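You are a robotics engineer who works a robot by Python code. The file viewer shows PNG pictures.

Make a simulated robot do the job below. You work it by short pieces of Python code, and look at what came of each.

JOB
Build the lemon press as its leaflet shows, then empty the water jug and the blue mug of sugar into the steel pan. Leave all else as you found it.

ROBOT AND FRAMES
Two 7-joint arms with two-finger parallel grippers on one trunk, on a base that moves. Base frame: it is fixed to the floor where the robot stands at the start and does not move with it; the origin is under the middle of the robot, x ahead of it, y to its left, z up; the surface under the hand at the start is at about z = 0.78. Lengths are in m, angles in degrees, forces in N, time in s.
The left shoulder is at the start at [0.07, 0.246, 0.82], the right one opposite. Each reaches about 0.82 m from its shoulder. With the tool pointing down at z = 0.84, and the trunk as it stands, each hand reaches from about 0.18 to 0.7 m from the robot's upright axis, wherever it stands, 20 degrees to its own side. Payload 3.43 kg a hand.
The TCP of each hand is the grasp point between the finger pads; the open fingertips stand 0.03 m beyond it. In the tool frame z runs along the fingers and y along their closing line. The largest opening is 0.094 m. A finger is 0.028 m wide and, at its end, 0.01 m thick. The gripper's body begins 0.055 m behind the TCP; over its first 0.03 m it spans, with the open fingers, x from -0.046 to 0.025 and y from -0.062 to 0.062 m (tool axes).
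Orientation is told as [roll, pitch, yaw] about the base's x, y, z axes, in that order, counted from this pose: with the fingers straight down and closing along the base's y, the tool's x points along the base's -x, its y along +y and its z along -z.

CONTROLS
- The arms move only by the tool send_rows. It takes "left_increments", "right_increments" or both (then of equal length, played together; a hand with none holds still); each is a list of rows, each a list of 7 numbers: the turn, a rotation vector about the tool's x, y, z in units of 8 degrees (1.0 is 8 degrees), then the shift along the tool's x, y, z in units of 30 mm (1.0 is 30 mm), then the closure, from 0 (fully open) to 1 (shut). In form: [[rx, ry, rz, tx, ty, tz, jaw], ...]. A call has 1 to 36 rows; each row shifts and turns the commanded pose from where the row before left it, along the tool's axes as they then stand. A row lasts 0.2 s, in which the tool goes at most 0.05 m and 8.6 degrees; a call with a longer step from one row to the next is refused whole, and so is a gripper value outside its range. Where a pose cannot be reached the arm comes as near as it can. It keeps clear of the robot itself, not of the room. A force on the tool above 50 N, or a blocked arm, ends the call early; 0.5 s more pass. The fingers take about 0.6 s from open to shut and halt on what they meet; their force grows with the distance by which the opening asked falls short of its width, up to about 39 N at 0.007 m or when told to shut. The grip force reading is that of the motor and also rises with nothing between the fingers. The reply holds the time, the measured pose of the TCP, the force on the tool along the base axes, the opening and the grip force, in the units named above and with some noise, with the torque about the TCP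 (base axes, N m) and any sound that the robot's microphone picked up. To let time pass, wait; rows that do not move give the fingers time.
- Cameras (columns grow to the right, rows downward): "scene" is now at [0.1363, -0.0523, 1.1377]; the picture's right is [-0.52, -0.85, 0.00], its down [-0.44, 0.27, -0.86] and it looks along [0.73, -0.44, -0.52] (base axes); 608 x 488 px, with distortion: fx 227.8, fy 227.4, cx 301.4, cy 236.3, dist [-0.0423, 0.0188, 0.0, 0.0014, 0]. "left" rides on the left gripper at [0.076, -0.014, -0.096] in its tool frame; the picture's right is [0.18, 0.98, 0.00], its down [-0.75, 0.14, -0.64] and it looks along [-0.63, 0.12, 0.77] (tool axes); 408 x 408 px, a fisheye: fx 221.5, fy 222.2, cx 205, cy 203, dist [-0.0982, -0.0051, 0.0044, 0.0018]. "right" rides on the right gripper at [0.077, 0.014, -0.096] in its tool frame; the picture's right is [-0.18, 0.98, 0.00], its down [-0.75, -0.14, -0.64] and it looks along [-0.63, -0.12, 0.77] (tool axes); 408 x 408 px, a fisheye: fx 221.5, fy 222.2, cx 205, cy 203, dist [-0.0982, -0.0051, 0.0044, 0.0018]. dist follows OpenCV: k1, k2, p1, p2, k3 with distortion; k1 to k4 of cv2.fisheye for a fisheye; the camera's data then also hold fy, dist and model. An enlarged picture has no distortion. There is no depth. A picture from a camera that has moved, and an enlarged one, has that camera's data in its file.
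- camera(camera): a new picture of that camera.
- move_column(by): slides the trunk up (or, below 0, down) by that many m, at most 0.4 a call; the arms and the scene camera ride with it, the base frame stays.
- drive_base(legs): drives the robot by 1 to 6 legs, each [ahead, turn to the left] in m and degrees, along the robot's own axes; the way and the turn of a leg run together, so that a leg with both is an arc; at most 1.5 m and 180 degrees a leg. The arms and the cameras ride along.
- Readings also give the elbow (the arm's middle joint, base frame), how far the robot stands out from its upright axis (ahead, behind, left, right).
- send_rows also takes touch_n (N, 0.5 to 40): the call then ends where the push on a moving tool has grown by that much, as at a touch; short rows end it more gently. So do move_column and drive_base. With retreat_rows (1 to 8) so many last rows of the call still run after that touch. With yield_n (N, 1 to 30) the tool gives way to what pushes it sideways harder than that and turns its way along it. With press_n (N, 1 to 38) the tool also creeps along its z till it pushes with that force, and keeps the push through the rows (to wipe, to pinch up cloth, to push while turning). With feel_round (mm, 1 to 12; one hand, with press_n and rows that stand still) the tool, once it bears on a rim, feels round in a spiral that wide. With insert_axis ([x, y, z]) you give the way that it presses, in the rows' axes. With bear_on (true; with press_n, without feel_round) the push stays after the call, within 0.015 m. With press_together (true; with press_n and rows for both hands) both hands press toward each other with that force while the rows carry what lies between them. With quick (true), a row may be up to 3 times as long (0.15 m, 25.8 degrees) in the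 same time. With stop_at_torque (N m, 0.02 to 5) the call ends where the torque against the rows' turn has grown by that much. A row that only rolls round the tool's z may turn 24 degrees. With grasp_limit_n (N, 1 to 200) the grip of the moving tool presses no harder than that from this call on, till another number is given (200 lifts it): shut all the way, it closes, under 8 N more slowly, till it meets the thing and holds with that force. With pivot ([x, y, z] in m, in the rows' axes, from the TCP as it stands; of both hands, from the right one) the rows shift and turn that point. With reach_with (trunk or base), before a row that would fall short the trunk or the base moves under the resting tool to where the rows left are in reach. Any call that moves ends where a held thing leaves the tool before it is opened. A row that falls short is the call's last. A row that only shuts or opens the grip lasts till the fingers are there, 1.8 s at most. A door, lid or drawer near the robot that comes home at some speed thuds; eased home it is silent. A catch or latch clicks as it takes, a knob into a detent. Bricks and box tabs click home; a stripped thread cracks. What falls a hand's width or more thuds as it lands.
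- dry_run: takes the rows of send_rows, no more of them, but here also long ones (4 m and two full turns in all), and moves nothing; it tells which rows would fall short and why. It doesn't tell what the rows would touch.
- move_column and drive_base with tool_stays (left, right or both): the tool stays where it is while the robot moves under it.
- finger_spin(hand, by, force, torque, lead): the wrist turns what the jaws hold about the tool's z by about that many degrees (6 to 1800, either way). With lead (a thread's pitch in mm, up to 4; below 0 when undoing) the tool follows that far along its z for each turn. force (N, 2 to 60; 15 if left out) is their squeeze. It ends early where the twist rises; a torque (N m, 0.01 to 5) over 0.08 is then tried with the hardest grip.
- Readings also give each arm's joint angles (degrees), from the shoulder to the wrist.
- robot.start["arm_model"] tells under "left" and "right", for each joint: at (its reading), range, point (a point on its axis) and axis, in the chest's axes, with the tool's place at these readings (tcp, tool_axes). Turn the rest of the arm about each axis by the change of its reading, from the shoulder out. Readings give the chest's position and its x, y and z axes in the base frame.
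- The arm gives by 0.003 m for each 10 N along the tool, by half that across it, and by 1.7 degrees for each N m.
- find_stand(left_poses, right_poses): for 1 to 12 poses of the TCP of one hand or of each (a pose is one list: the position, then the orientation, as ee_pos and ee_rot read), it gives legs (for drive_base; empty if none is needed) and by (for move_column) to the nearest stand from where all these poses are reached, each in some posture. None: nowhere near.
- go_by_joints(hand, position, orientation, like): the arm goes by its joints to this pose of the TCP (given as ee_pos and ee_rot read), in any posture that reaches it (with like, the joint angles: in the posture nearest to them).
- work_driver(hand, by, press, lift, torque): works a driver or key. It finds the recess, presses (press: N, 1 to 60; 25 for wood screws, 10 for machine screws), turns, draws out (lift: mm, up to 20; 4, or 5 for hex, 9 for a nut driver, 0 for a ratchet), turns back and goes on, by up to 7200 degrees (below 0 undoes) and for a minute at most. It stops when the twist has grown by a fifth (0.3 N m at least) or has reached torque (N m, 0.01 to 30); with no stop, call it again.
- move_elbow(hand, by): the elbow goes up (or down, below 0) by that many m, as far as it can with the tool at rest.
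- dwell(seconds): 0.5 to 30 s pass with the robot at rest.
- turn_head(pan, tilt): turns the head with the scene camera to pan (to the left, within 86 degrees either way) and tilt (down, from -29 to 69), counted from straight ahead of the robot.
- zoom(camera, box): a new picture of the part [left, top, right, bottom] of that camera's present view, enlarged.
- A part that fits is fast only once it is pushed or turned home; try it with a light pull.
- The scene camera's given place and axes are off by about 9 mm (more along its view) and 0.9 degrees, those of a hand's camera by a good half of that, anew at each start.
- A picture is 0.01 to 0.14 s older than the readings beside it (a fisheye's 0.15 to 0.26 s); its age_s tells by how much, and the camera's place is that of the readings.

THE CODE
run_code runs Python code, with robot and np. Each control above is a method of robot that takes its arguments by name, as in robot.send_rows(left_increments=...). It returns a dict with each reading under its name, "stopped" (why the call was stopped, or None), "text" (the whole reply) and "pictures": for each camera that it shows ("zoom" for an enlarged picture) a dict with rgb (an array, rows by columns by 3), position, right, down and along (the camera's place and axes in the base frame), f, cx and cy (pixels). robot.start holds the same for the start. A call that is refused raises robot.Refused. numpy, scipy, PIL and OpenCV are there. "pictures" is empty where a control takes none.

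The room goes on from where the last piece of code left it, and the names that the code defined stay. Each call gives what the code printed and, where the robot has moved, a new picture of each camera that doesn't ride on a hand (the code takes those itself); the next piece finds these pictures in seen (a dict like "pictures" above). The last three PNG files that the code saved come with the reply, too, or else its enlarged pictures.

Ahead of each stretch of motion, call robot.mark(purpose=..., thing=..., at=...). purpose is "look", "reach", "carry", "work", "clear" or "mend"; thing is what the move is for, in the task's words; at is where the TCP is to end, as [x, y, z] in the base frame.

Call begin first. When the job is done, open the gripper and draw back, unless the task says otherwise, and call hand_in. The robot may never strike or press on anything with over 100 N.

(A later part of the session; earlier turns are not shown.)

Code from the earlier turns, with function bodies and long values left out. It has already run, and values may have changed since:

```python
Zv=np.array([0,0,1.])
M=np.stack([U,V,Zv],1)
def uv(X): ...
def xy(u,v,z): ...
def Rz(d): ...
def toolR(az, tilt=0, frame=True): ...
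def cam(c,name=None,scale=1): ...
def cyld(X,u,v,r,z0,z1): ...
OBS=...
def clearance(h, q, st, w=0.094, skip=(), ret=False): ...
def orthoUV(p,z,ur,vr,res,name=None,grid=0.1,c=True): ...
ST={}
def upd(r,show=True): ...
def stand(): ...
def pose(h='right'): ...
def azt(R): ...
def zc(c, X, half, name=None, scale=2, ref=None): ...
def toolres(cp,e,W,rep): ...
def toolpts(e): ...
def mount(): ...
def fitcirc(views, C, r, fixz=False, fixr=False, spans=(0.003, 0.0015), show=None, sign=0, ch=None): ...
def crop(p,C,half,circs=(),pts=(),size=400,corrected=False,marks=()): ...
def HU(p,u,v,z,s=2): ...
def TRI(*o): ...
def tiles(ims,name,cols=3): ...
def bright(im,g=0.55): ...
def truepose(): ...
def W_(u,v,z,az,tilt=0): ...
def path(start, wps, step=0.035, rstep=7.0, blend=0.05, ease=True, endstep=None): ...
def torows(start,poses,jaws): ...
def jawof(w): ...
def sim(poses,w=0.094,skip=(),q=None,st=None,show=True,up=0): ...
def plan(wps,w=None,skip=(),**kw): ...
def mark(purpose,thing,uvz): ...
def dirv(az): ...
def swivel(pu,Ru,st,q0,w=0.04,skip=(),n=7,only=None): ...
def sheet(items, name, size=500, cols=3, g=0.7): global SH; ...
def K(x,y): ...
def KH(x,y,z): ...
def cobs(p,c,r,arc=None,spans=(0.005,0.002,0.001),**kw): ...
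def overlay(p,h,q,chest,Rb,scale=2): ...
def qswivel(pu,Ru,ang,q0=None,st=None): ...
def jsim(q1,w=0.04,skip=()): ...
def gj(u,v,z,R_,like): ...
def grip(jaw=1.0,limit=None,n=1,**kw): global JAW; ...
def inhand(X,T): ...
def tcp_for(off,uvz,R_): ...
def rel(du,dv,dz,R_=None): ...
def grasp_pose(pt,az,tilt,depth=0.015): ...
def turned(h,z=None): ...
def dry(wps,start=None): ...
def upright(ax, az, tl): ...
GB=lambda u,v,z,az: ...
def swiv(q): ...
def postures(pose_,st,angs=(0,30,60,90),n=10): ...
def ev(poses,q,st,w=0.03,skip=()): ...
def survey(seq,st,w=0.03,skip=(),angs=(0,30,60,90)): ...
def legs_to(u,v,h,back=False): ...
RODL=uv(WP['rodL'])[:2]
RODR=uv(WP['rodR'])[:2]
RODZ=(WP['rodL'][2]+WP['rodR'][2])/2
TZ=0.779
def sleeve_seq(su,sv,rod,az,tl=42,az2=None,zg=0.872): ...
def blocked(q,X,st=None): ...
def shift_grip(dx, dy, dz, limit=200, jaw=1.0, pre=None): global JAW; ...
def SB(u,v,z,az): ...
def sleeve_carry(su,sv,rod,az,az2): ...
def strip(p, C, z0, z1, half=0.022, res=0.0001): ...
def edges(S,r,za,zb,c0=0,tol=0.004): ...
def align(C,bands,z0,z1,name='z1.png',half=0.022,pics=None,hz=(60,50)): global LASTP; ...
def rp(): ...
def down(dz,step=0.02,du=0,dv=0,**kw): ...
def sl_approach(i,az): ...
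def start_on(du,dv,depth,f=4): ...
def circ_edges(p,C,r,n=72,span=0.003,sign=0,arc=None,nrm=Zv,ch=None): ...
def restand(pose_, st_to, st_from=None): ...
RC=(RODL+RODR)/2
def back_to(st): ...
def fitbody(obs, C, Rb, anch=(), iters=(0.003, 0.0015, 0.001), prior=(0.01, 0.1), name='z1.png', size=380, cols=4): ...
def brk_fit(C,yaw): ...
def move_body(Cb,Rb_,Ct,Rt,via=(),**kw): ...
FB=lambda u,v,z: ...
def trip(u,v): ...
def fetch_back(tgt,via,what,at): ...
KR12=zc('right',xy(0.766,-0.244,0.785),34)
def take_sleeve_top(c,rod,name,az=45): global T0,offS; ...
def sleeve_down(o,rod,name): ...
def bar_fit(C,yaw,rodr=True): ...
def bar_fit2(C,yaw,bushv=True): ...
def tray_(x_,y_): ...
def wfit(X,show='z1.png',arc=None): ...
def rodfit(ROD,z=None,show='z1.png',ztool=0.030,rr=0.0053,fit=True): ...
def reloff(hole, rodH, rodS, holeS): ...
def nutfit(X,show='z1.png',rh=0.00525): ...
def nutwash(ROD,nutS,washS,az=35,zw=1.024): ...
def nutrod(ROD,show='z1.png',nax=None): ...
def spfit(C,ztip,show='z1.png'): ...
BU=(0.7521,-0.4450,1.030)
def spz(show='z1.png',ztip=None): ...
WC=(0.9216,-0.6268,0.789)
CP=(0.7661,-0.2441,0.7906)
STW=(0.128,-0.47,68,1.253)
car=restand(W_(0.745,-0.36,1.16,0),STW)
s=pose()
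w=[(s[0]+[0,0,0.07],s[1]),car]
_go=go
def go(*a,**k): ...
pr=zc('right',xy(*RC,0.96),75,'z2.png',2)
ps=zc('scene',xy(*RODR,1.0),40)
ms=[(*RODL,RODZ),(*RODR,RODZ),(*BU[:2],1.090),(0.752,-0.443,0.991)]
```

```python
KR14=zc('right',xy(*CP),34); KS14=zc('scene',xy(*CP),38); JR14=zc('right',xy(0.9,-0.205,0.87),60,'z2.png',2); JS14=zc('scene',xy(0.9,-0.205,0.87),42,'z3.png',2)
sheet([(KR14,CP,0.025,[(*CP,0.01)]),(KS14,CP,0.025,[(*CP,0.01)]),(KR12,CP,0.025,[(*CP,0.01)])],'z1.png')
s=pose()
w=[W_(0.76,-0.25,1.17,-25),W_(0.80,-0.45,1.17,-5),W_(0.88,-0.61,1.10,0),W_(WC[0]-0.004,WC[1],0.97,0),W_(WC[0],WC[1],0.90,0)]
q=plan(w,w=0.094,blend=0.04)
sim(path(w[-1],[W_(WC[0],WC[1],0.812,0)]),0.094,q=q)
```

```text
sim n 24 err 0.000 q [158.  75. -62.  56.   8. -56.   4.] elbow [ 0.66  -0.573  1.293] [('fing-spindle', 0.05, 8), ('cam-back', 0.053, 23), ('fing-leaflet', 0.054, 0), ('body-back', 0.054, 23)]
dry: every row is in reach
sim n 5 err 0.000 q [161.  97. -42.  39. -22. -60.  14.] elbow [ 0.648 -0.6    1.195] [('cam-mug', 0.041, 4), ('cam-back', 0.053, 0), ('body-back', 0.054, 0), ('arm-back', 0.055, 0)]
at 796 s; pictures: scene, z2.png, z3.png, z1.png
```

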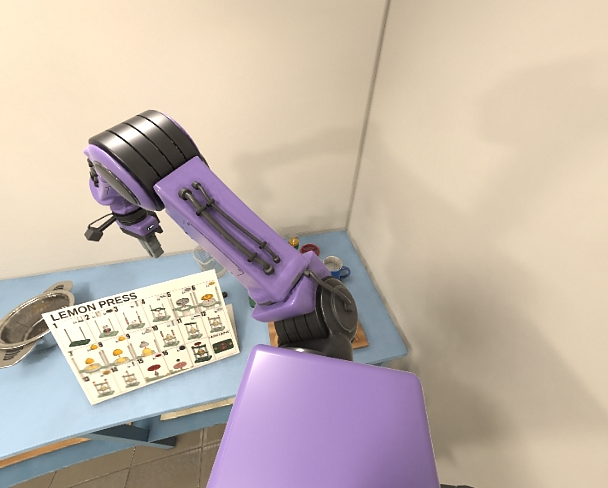

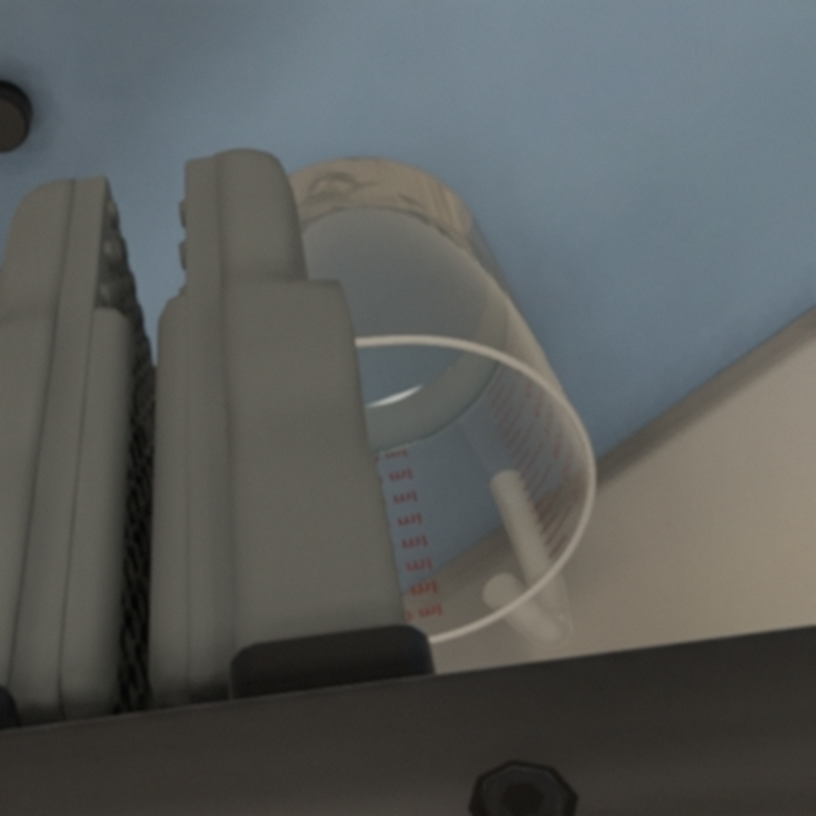

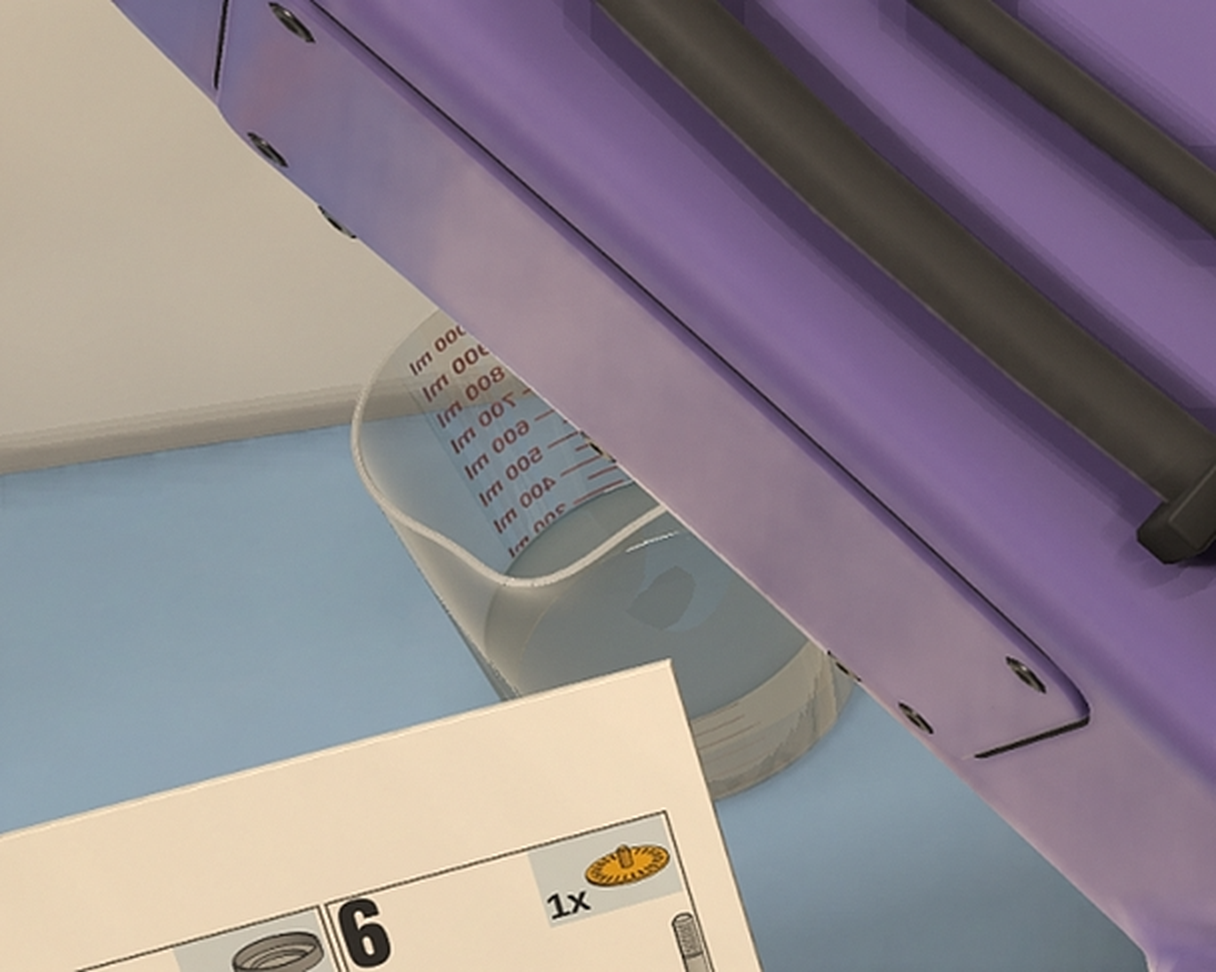

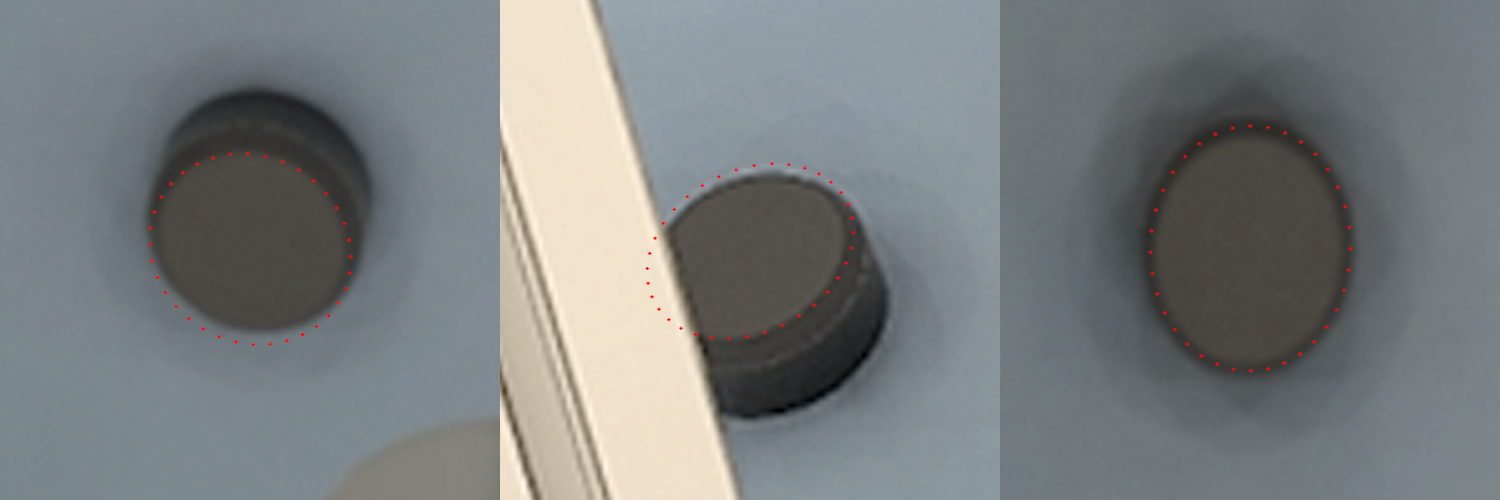

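```python
go(w,jaw=0.0,jspan=(0.1,0.6),blend=0.04,step=0.04,endstep=0.006,hold=1)
q=np.array(ST['right_joint angles']); print([(round(c[0],3),c[1],c[2]) for c in clearance('right',q,stand())[:6]])
sim(path(pose(),[W_(WC[0],WC[1],0.812,0)]),0.094)
wr=zc('right',xy(*WC),60); wh=zc('right',xy(*WC),34); T=truepose()
a,rr=fitcirc([wh],(WC[0],WC[1],0.790),0.011,fixz=True,spans=(0.003,0.0015))
orthoUV(wr,0.789,(a[0]-0.055,a[0]+0.055),(a[1]-0.055,a[1]+0.055),0.00012,'z1.png',grid=0.01)
cam('right','z2.png',2)
```

```text
t 800.7 uvz [ 0.9213 -0.6253  0.9007] az,tilt,roll [-0.1 -0.2 -0.1] F [-0.1 -1.   0.1] T [ 0.01 -0.01  0.04] w 0.0936 g 0.0
   q [131.9, 69.6, -53.0, 56.9, 31.8, -56.4, -6.2] elbow [ 0.667 -0.535  1.292] stand [ 0.129 -0.465 67.661  1.253]
   > right joints allow a turn about the tool's z of: [190.0, -180.0]
   > stops so far: 1, the hardest at 60 N
   true [ 0.9215 -0.6255  0.9006] [-0.01 -0.23 -0.  ] miss mm [-0.1  1.3  0.6]
[(np.float64(0.054), 'cam', 'back'), (np.float64(0.055), 'body', 'back'), (np.float64(0.056), 'arm', 'back'), (np.float64(0.068), 'cam', 'bar'), (np.float64(0.07), 'cam', 'nuts'), (np.float64(0.074), 'cam', 'slR')]
sim n 5 err 0.000 q [ 70.  79.  16.  39.  20. -56.  -1.] elbow [ 0.663 -0.558  1.205] [('cam-mug', 0.041, 4), ('arm-nuts', 0.049, 4), ('cam-back', 0.053, 0), ('body-back', 0.054, 0)]
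circle [ 0.9218 -0.6251  0.79  ] dia 0.0236 n [72] med mm 0.05 inl 1.00
at 801 s; pictures: scene, z1.png, z2.png
```

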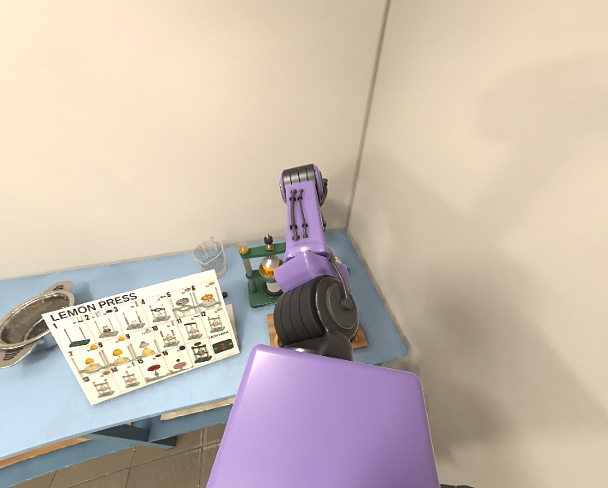

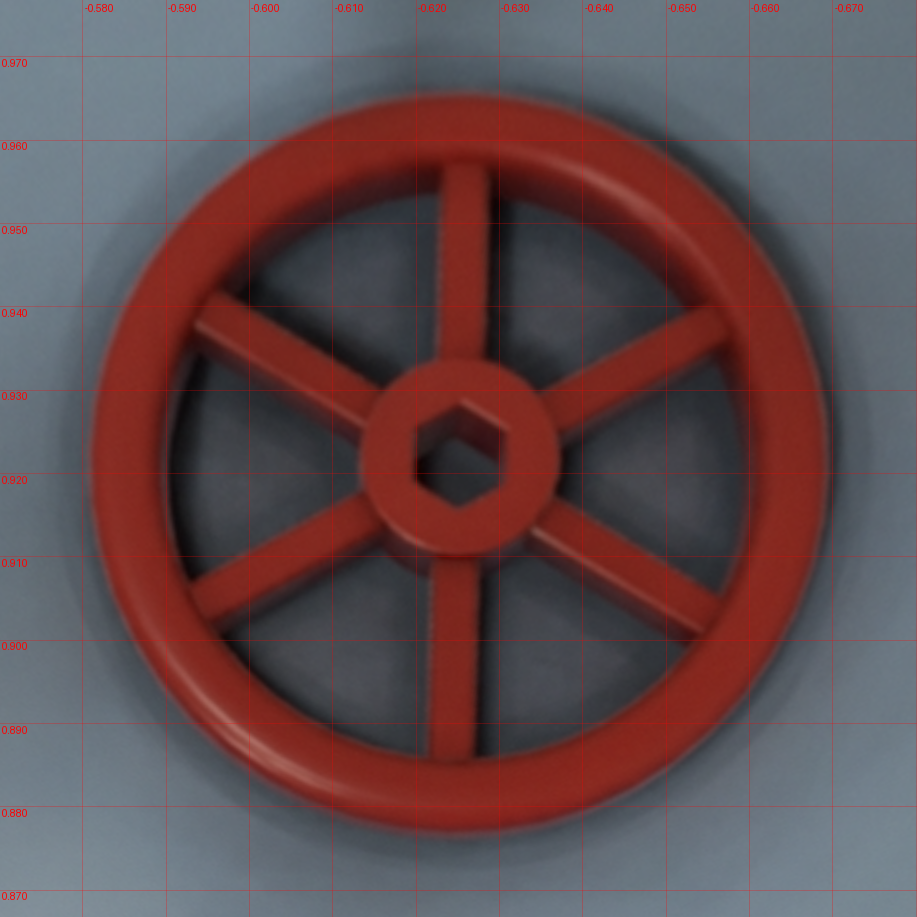

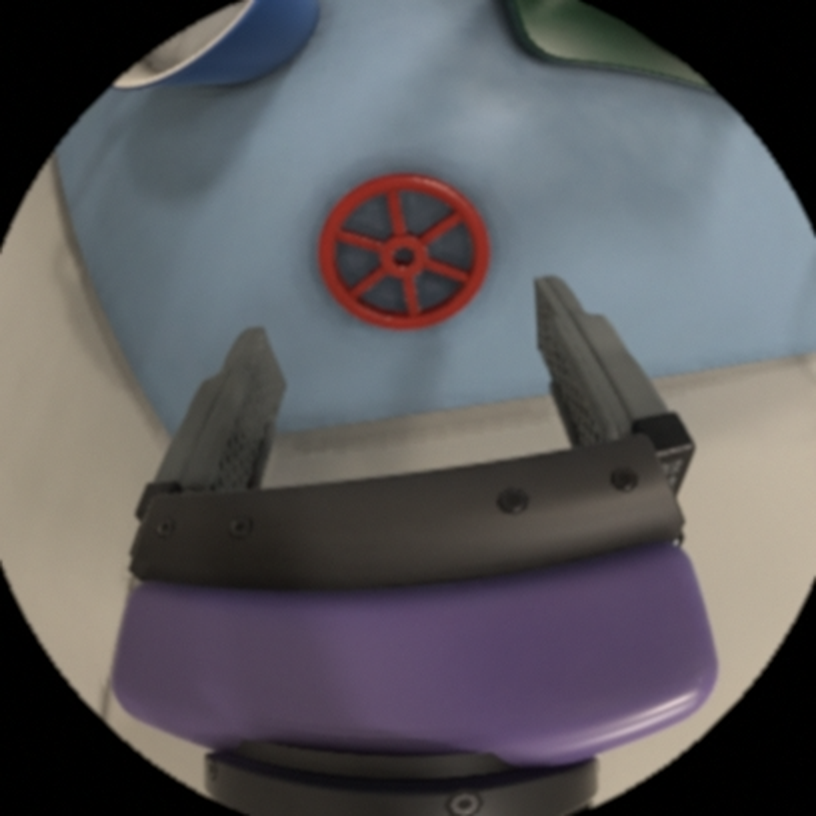

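```python
WC=(0.9218,-0.6253,0.790)
go([W_(WC[0],WC[1],0.826,0)],step=0.018,endstep=0.003,hold=1)
def whfit(X,show='z1.png',fixz=True):
    wr=zc('right',xy(*X),110); wh=zc('right',xy(*X),36); T=truepose()
    a,rr=fitcirc([wh],X,0.0118,fixz=True,fixr=True,spans=(0.004,0.002)); a2,rr=fitcirc([wh],a,0.0118,fixr=True,spans=(0.001,0.001))
    print('inhand fixed z',inhand(xy(*a),T).round(4),'by size',inhand(xy(*a2),T).round(4))
    sheet([(wr,a,0.065,[(*a,0.0118),(a[0],a[1],a[2]-0.006,0.045)]),(wh,a,0.02,[(*a,0.0118)])],show,size=750,cols=2)
    return a,T,wr,wh
a,T,wr,wh=whfit(WC)
q=np.array(ST['right_joint angles']); print([(round(c[0],3),c[1],c[2]) for c in clearance('right',q,stand())[:4]])
```

```text
t 802.7 uvz [ 0.9216 -0.6271  0.8258] az,tilt,roll [ 0.1  0.1 -0.2] F [-0.4 -0.7 -0.4] T [0.01 0.   0.03] w 0.0936 g 0.2
   q [87.2, 81.5, 3.1, 42.5, 13.8, -54.8, 1.1] elbow [ 0.664 -0.561  1.222] stand [ 0.129 -0.465 67.661  1.253]
   > right joints allow a turn about the tool's z of: [180.0, -180.0]
   > stops so far: 1, the hardest at 60 N
   true [ 0.9227 -0.6274  0.827 ] [-0.    0.07 -0.26] miss mm [ 0.9 -2.1  1. ]
circle [ 0.923  -0.6269  0.79  ] dia 0.0236 n [71] med mm 0.17 inl 0.99
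circle [ 0.9219 -0.6267  0.7921] dia 0.0236 n [71] med mm 0.05 inl 0.99
inhand fixed z [-0.0002  0.0007  0.037 ] by size [0.0009 0.0009 0.0349]
[(np.float64(0.049), 'cam', 'mug'), (np.float64(0.053), 'cam', 'back'), (np.float64(0.054), 'body', 'back'), (np.float64(0.055), 'arm', 'back')]
at 803 s; pictures: scene, z1.png
```

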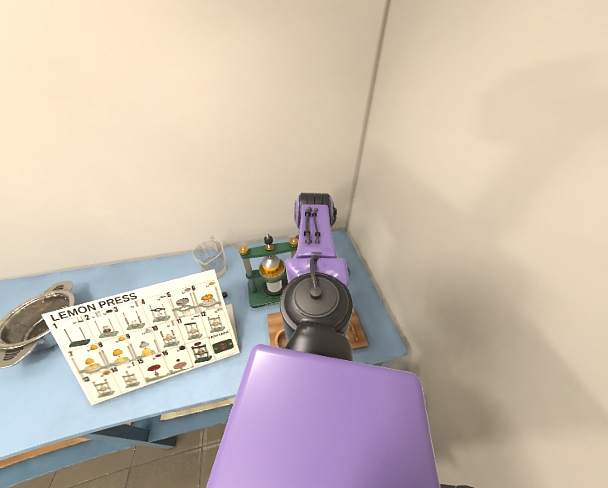

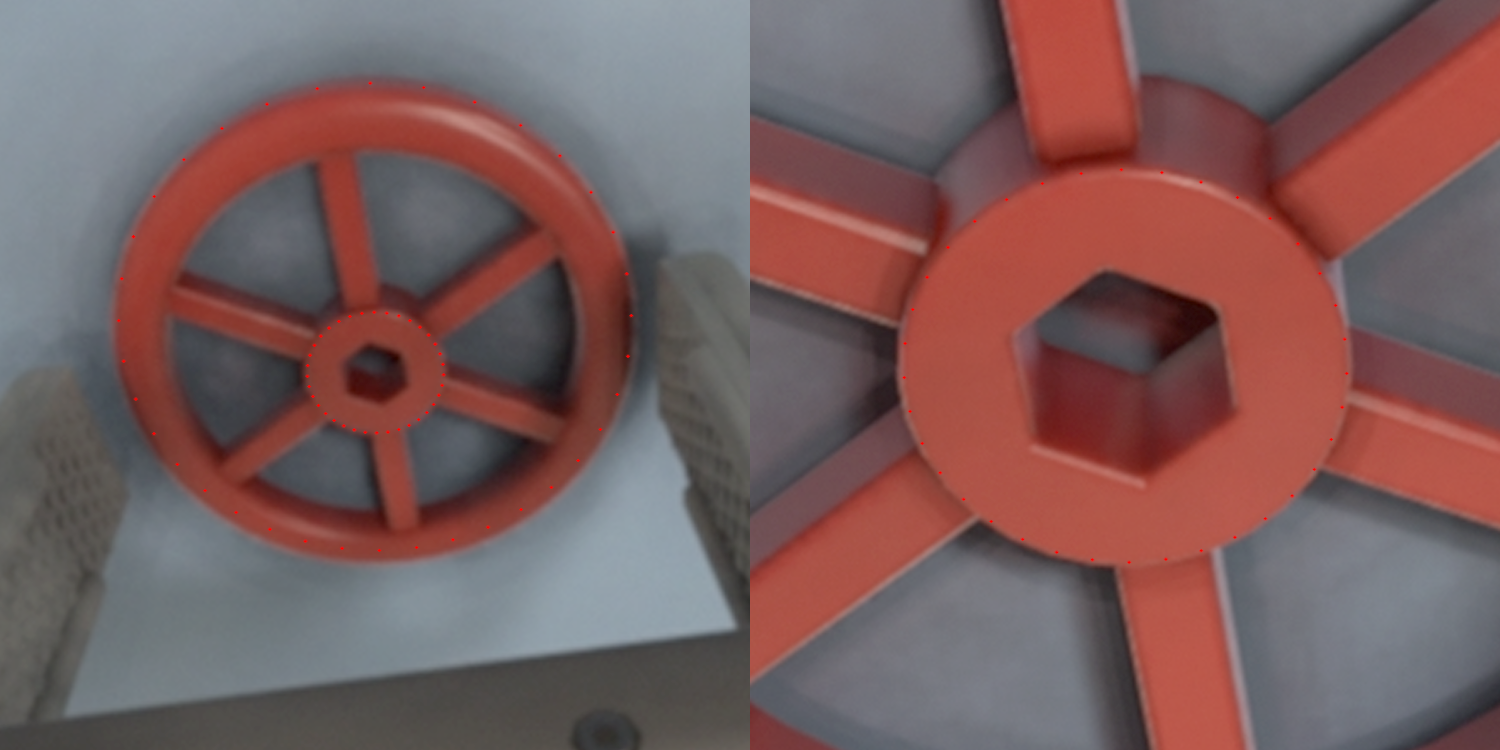

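```python
r=start_on(0,0.0006,0.0138,f=3)
a,T,wr,wh=whfit((a[0],a[1],0.791))
```

```text
t 804.4 uvz [ 0.9215 -0.6247  0.8102] az,tilt,roll [-0.  -0.  -0.2] F [ 0.2  1.2 -0.1] T [-0.    0.01 -0.01] w 0.0936 g 0.1
   q [70.5, 78.0, 12.2, 38.5, 24.0, -55.7, -2.0] elbow [ 0.662 -0.549  1.205] stand [ 0.129 -0.465 67.661  1.253]
   > right joints allow a turn about the tool's z of: [180.0, -170.0]
   > stops so far: 1, the hardest at 60 N
   true [ 0.9224 -0.626   0.8115] [ 0.08  0.06 -0.16] miss mm [ 0.7  0.5 -0.5]
circle [ 0.9215 -0.6263  0.791 ] dia 0.0236 n [71] med mm 0.04 inl 0.99
circle [ 0.9214 -0.6262  0.7913] dia 0.0236 n [70] med mm 0.06 inl 1.00
inhand fixed z [ 0.0008 -0.0002  0.0205] by size [ 0.001  -0.0002  0.0203]
at 804 s; pictures: scene, z1.png
```

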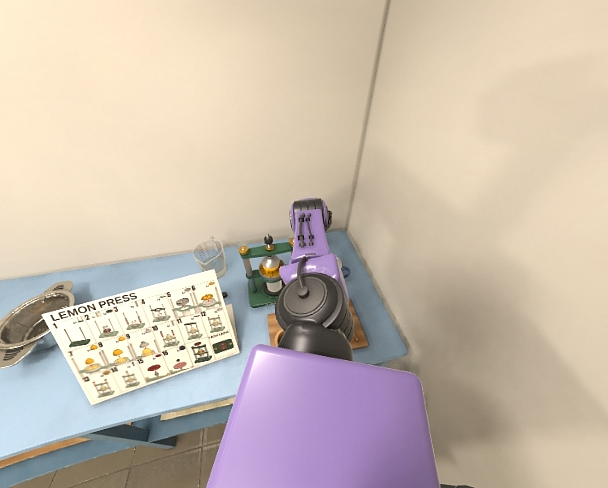

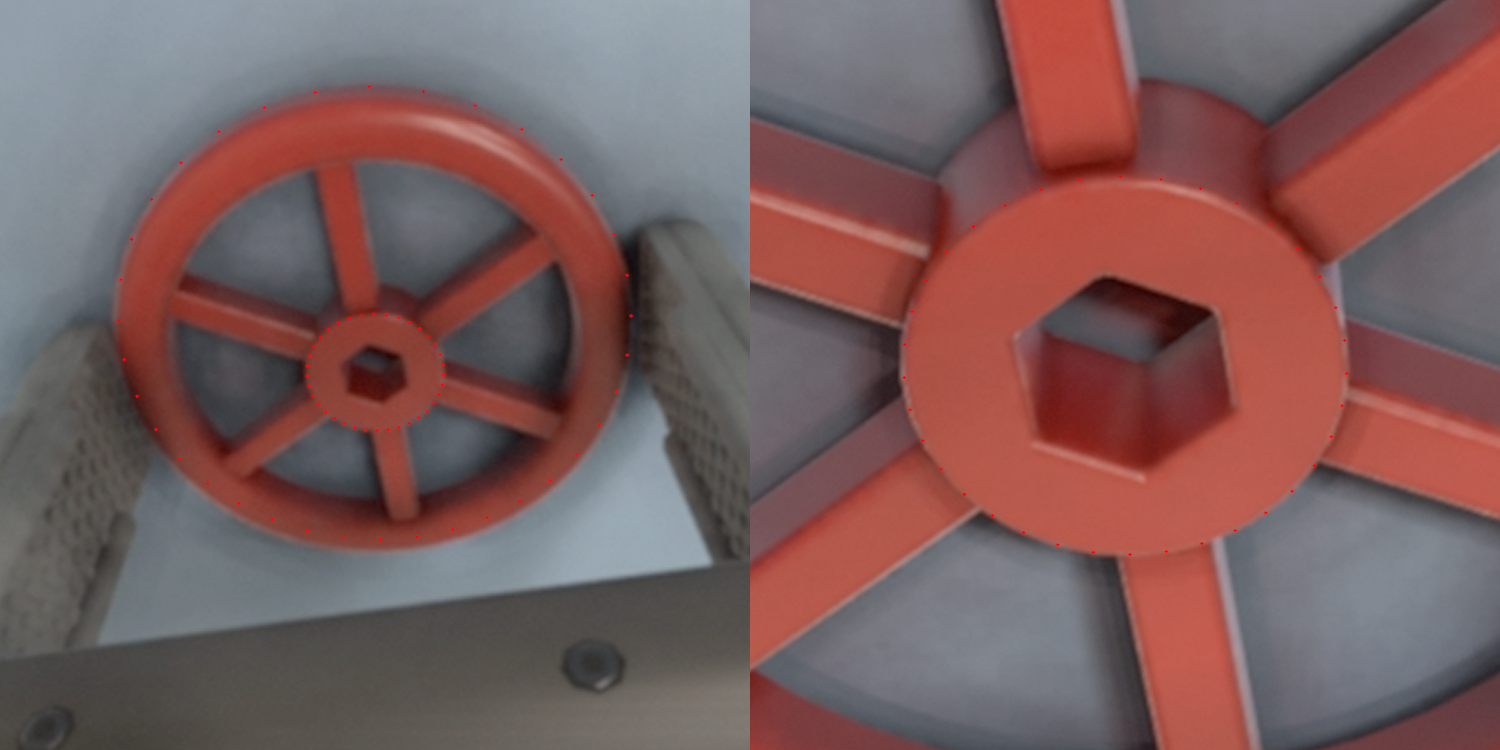

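```python
grip(1.0,20)
a,T,wr,wh=whfit((a[0],a[1],0.791))
WOFF=inhand(xy(*a),T); WAX=T[1].T@Zv; print(WOFF,WAX)
mark('carry','hand wheel',(BU[0],BU[1],1.10))
s=pose()
tg=tcp_for(WOFF,(BU[0],BU[1],1.125),toolR(12,0))
w=[(s[0]+xy(-0.003,0,0.16),s[1]),W_(0.885,-0.60,1.12,2),W_(0.81,-0.51,1.16,8),tg]
plan(w,w=0.09,blend=0.04)
```

```text
t 805.0 uvz [ 0.9216 -0.6249  0.81  ] az,tilt,roll [-0.  -0.  -0.3] F [ 0.   0.  -0.1] T [-0.   -0.02 -0.04] w 0.0908 g 19.5
   q [69.9, 77.9, 12.5, 38.3, 24.4, -55.8, -2.1] elbow [ 0.662 -0.553  1.204] stand [ 0.129 -0.465 67.661  1.253]
   > right joints allow a turn about the tool's z of: [180.0, -170.0]
   > stops so far: 1, the hardest at 60 N
circle [ 0.9217 -0.6261  0.791 ] dia 0.0236 n [72] med mm 0.04 inl 0.99
circle [ 0.9216 -0.6261  0.7912] dia 0.0236 n [72] med mm 0.05 inl 1.00
inhand fixed z [0.0008 0.0002 0.0203] by size [0.0009 0.0002 0.0201]
[0.0008 0.0002 0.0203] [-0.0008 -0.0023 -1.    ]
sim n 17 err 0.000 q [158.   4. -66. 116.  40. -62.  -6.] elbow [ 0.472 -0.401  1.514] [('fing-spindle', 0.033, 14), ('cam-mug', 0.051, 0), ('cam-back', 0.053, 0), ('body-back', 0.054, 0)]
dry: every row is in reach
at 805 s; pictures: scene, z1.png
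```

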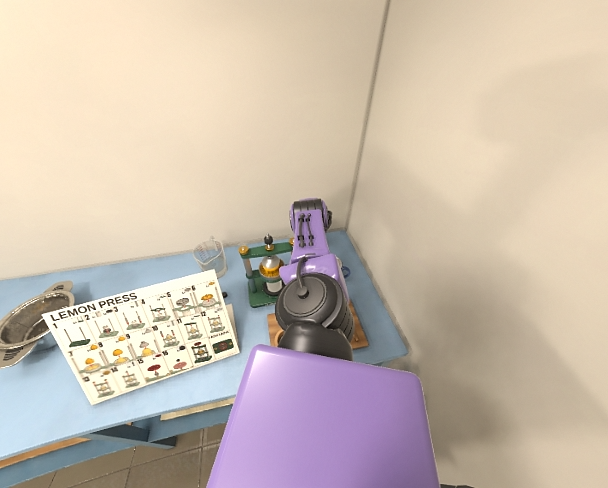

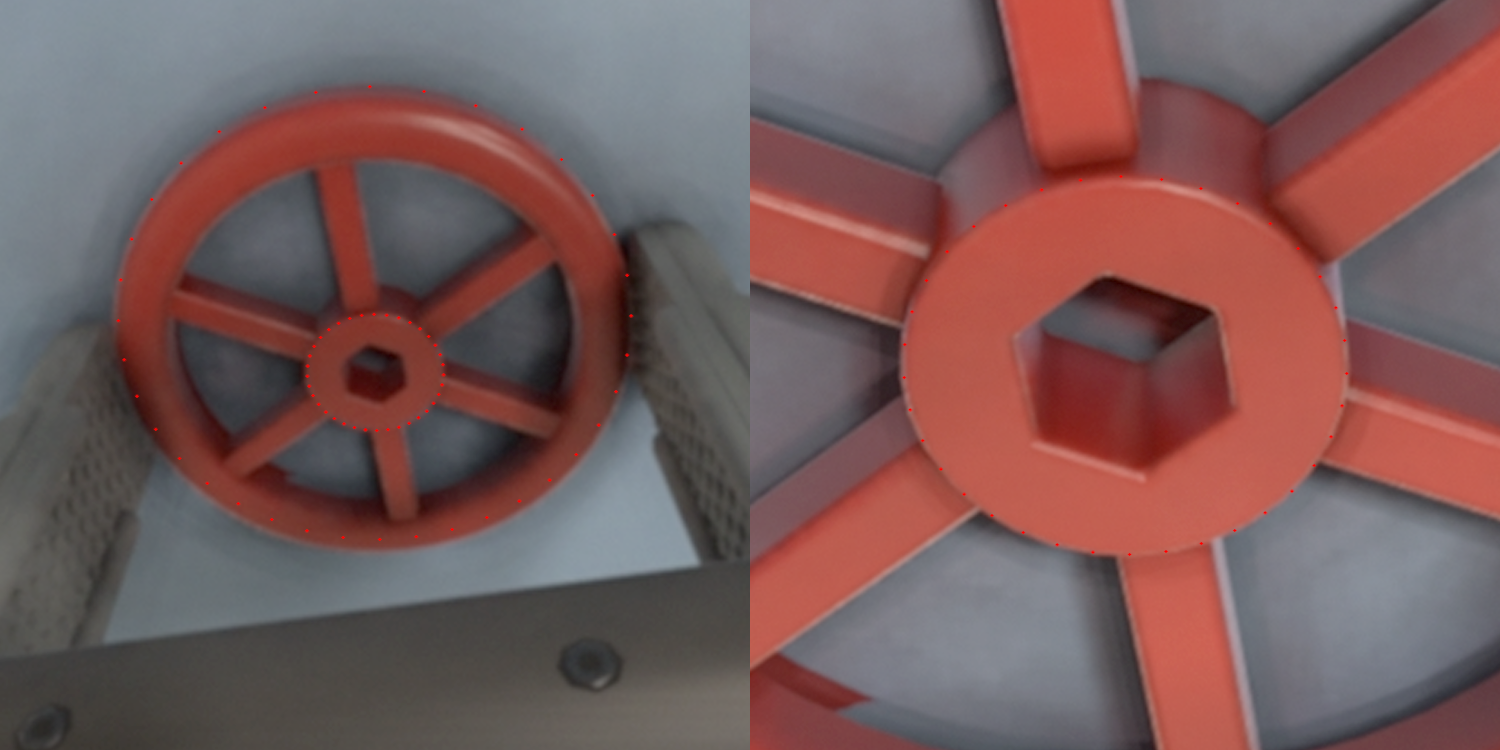

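```python
go(w,blend=0.04,step=0.035,endstep=0.005,hold=1)
def whsp(show='z1.png',zt=1.090):
    T=truepose(); H=T[0]+T[1]@WOFF; C=BU[:2]
    pr=zc('right',(H+xy(*C,1.075))/2,50); ps=zc('scene',xy(*C,1.09),38); b=uv(H)
    cs=[(*C,zt,0.004),(*C,zt-0.022,0.0135),(*C,1.030,0.014),(*b,0.0118)]
    sheet([(pr,(b+[*C,1.075])/2,0.035,cs),(ps,(*C,1.09),0.06,cs)],show,size=800,cols=2,g=0.6)
    print('hub',b.round(4)); return b,T,pr,ps
b,T,pr,ps=whsp()
```

```text
t 809.4 uvz [ 0.7518 -0.4436  1.1467] az,tilt,roll [11.7  0.3  0. ] F [-0.3  0.1 -0.8] T [-0.02 -0.02 -0.01] w 0.0908 g 19.3
   q [154.7, 2.0, -67.2, 116.6, 45.3, -63.7, -9.2] elbow [ 0.468 -0.386  1.508] stand [ 0.128 -0.465 67.661  1.252]
   > right joints allow a turn about the tool's z of: [190.0, -180.0]
   > stops so far: 1, the hardest at 60 N
   true [ 0.7521 -0.4442  1.147 ] [11.57  0.23 -0.06] miss mm [-0.8  0.9  1.7]
hub [ 0.7514 -0.4441  1.1267]
at 809 s; pictures: scene, z1.png
```

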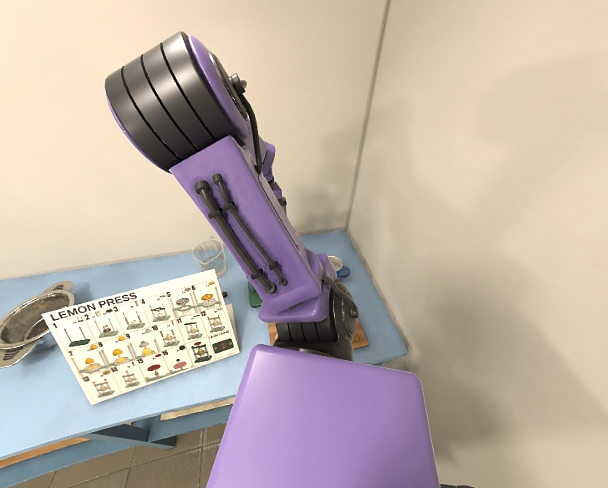

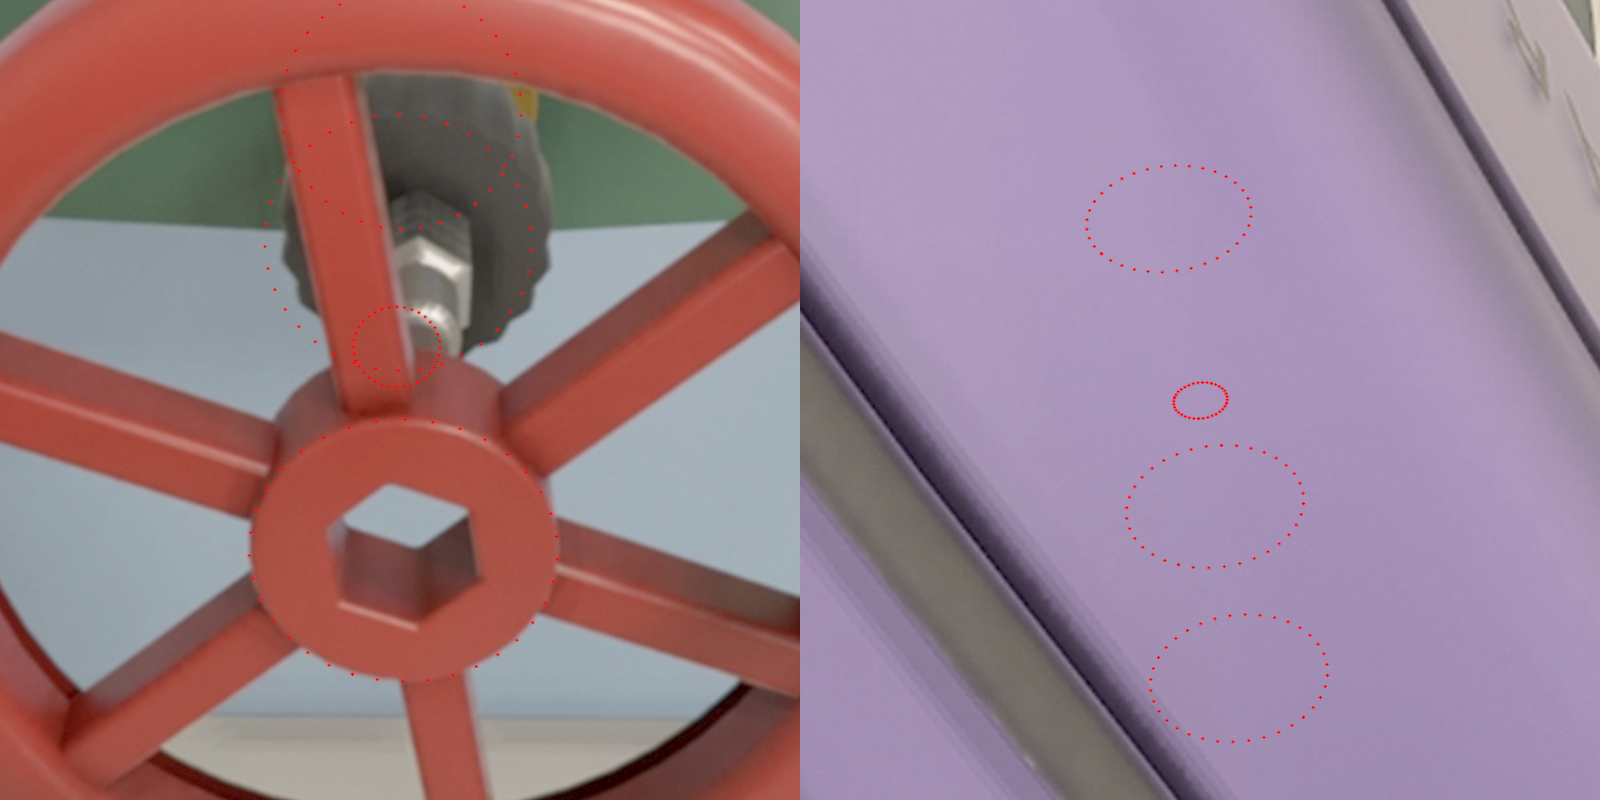

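```python
def hexang(P):
    P=np.array(P)[:,:2]; e=np.diff(P,axis=0); a_=np.degrees(np.arctan2(e[:,1],e[:,0])); return ((a_+30+30)%60-30).round(1),(np.linalg.norm(e,axis=1)*1e3).round(2)
Hh=[KH(*p_,b[2]) for p_ in [(388,484),(471,509),(481,579),(419,630),(337,604),(328,527),(388,484)]]; print('hole',hexang(Hh),np.mean(Hh[:6],0))
Hs=[KH(*p_,1.080) for p_ in [(418,238),(472,265),(471,323)]]; print('hex top',hexang(Hs),Hs[0]+Hs[2]-Hs[1])
Hb=[KH(*p_,1.068) for p_ in [(420,189),(470,215)]]; print('hex bottom',hexang(Hb))
cc,rc=fitcirc([(pr,[(255,345),(50,110)])],(BU[0],BU[1]+0.002,1.068),0.0132,fixz=True,spans=(0.002,0.001))
print(KH(417,349,1.090))
```

```text
hole (array([-18.7, -20.8, -13.8, -20.3, -25.9, -19.8]), array([6.55, 6.28, 6.79, 6.93, 7.02, 5.89])) [ 0.7514 -0.4441  1.1267]
hex top (array([-26.6, -29. ]), array([5.81, 5.9 ])) [ 0.7518 -0.443   1.08  ]
hex bottom (array([-26.1]), array([5.68]))
circle [ 0.7515 -0.4431  1.068 ] dia 0.0267 n [22] med mm 0.14 inl 0.95
[ 0.7523 -0.4431  1.09  ]
at 809 s; pictures: none, as the robot has not moved
```

```python
s=pose(); Hc=s[0]+s[1]@WOFF; R2=Rz(-8)@s[1]
go([(Hc+xy(0.0004,0.001,-0.0222)-R2@WOFF,R2)],start=s,step=0.008,rstep=3,endstep=0.003,hold=1)
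b,T,pr,ps=whsp()
```

```text
t 810.8 uvz [ 0.7514 -0.4448  1.1222] az,tilt,roll [3.9 0.2 0. ] F [ 0.8 -0.2 -1.1] T [ 0.04 -0.02 -0.02] w 0.0908 g 18.9
   q [151.3, 3.5, -66.7, 117.6, 48.5, -60.4, -5.6] elbow [ 0.48  -0.375  1.501] stand [ 0.129 -0.465 67.661  1.252]
   > right joints allow a turn about the tool's z of: [190.0, -180.0]
   > stops so far: 1, the hardest at 60 N
   true [ 0.7527 -0.4449  1.1228] [ 3.94  0.17 -0.01] miss mm [ 0.5 -2.2 -1.7]
hub [ 0.752  -0.4448  1.1025]
at 811 s; pictures: scene, z1.png
```

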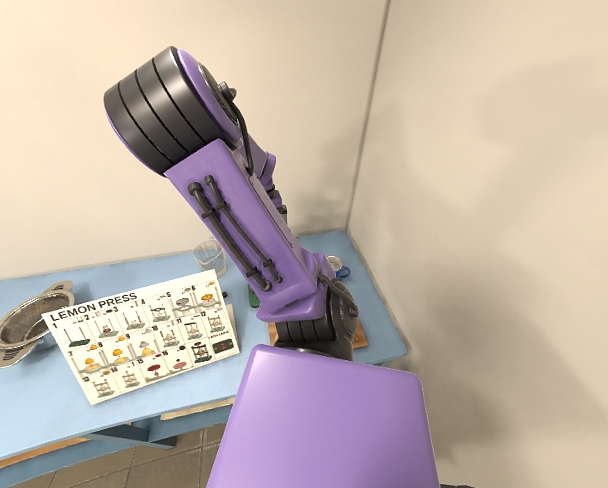

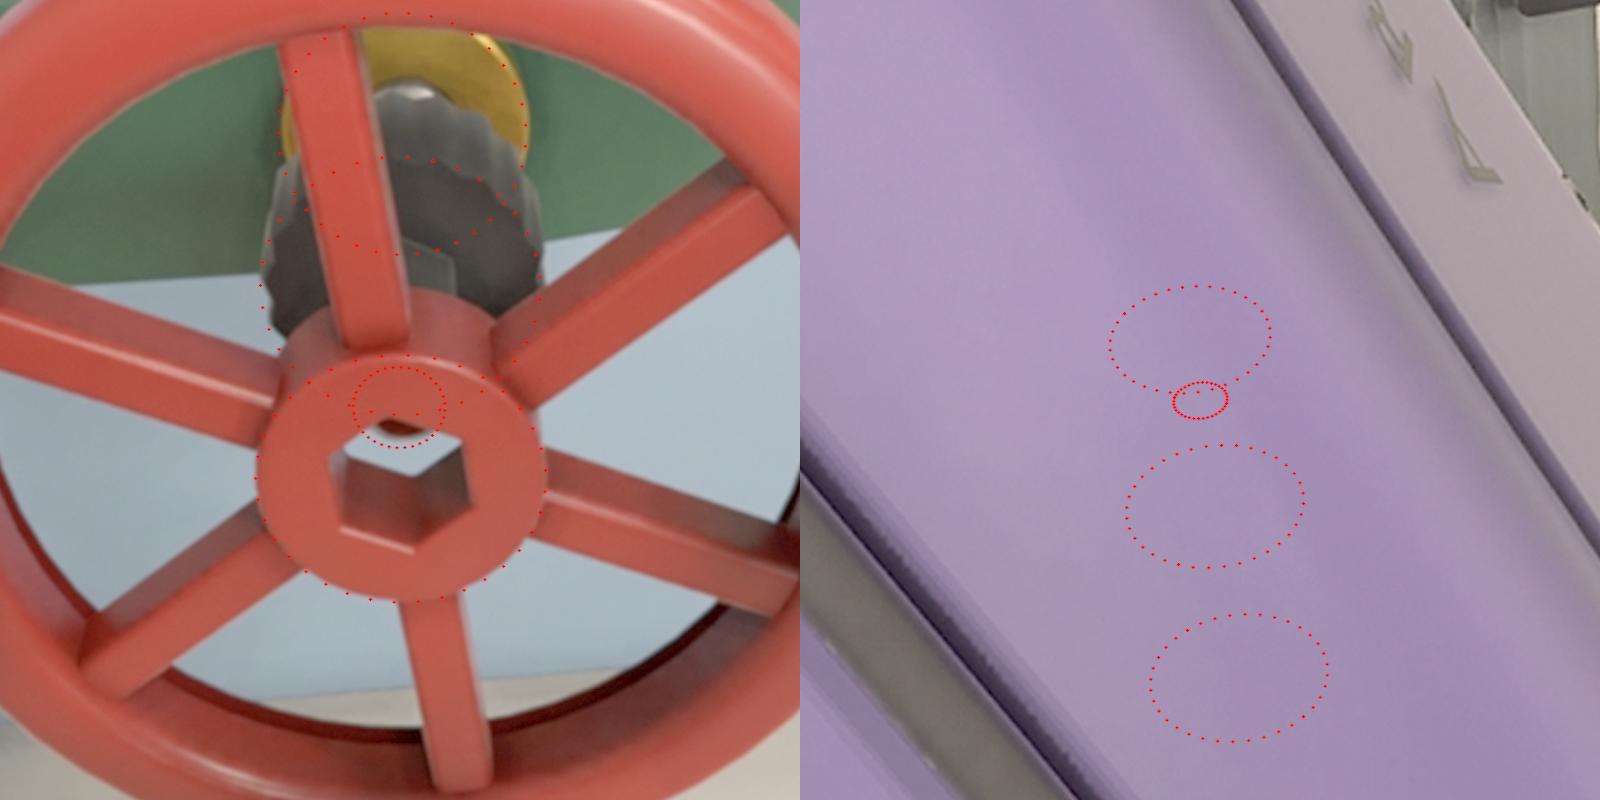

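```python
r=start_on(0,0,0.0085,f=3)
b,T,pr,ps=whsp()
hh=zc('right',xy(*b),34); sheet([(hh,b,0.016,[(*b,0.0118),(b[0],b[1],1.090,0.003)])],'z2.png',size=800,cols=1,g=0.5)
```

```text
t 811.9 uvz [ 0.7503 -0.4435  1.1156] az,tilt,roll [3.9 0.2 0. ] F [-0.5 -0.2 -0.8] T [-0.02 -0.03  0.02] w 0.0908 g 19.3
   q [150.8, 4.3, -66.1, 117.8, 48.6, -59.0, -6.2] elbow [ 0.484 -0.374  1.501] stand [ 0.129 -0.465 67.661  1.252]
   > right joints allow a turn about the tool's z of: [190.0, -180.0]
   > stops so far: 1, the hardest at 60 N
   true [ 0.753  -0.4449  1.1148] [ 3.79  0.22 -0.01] miss mm [ 1.6 -0.2  1.1]
hub [ 0.7523 -0.4448  1.0945]
at 812 s; pictures: scene, z1.png, z2.png
```

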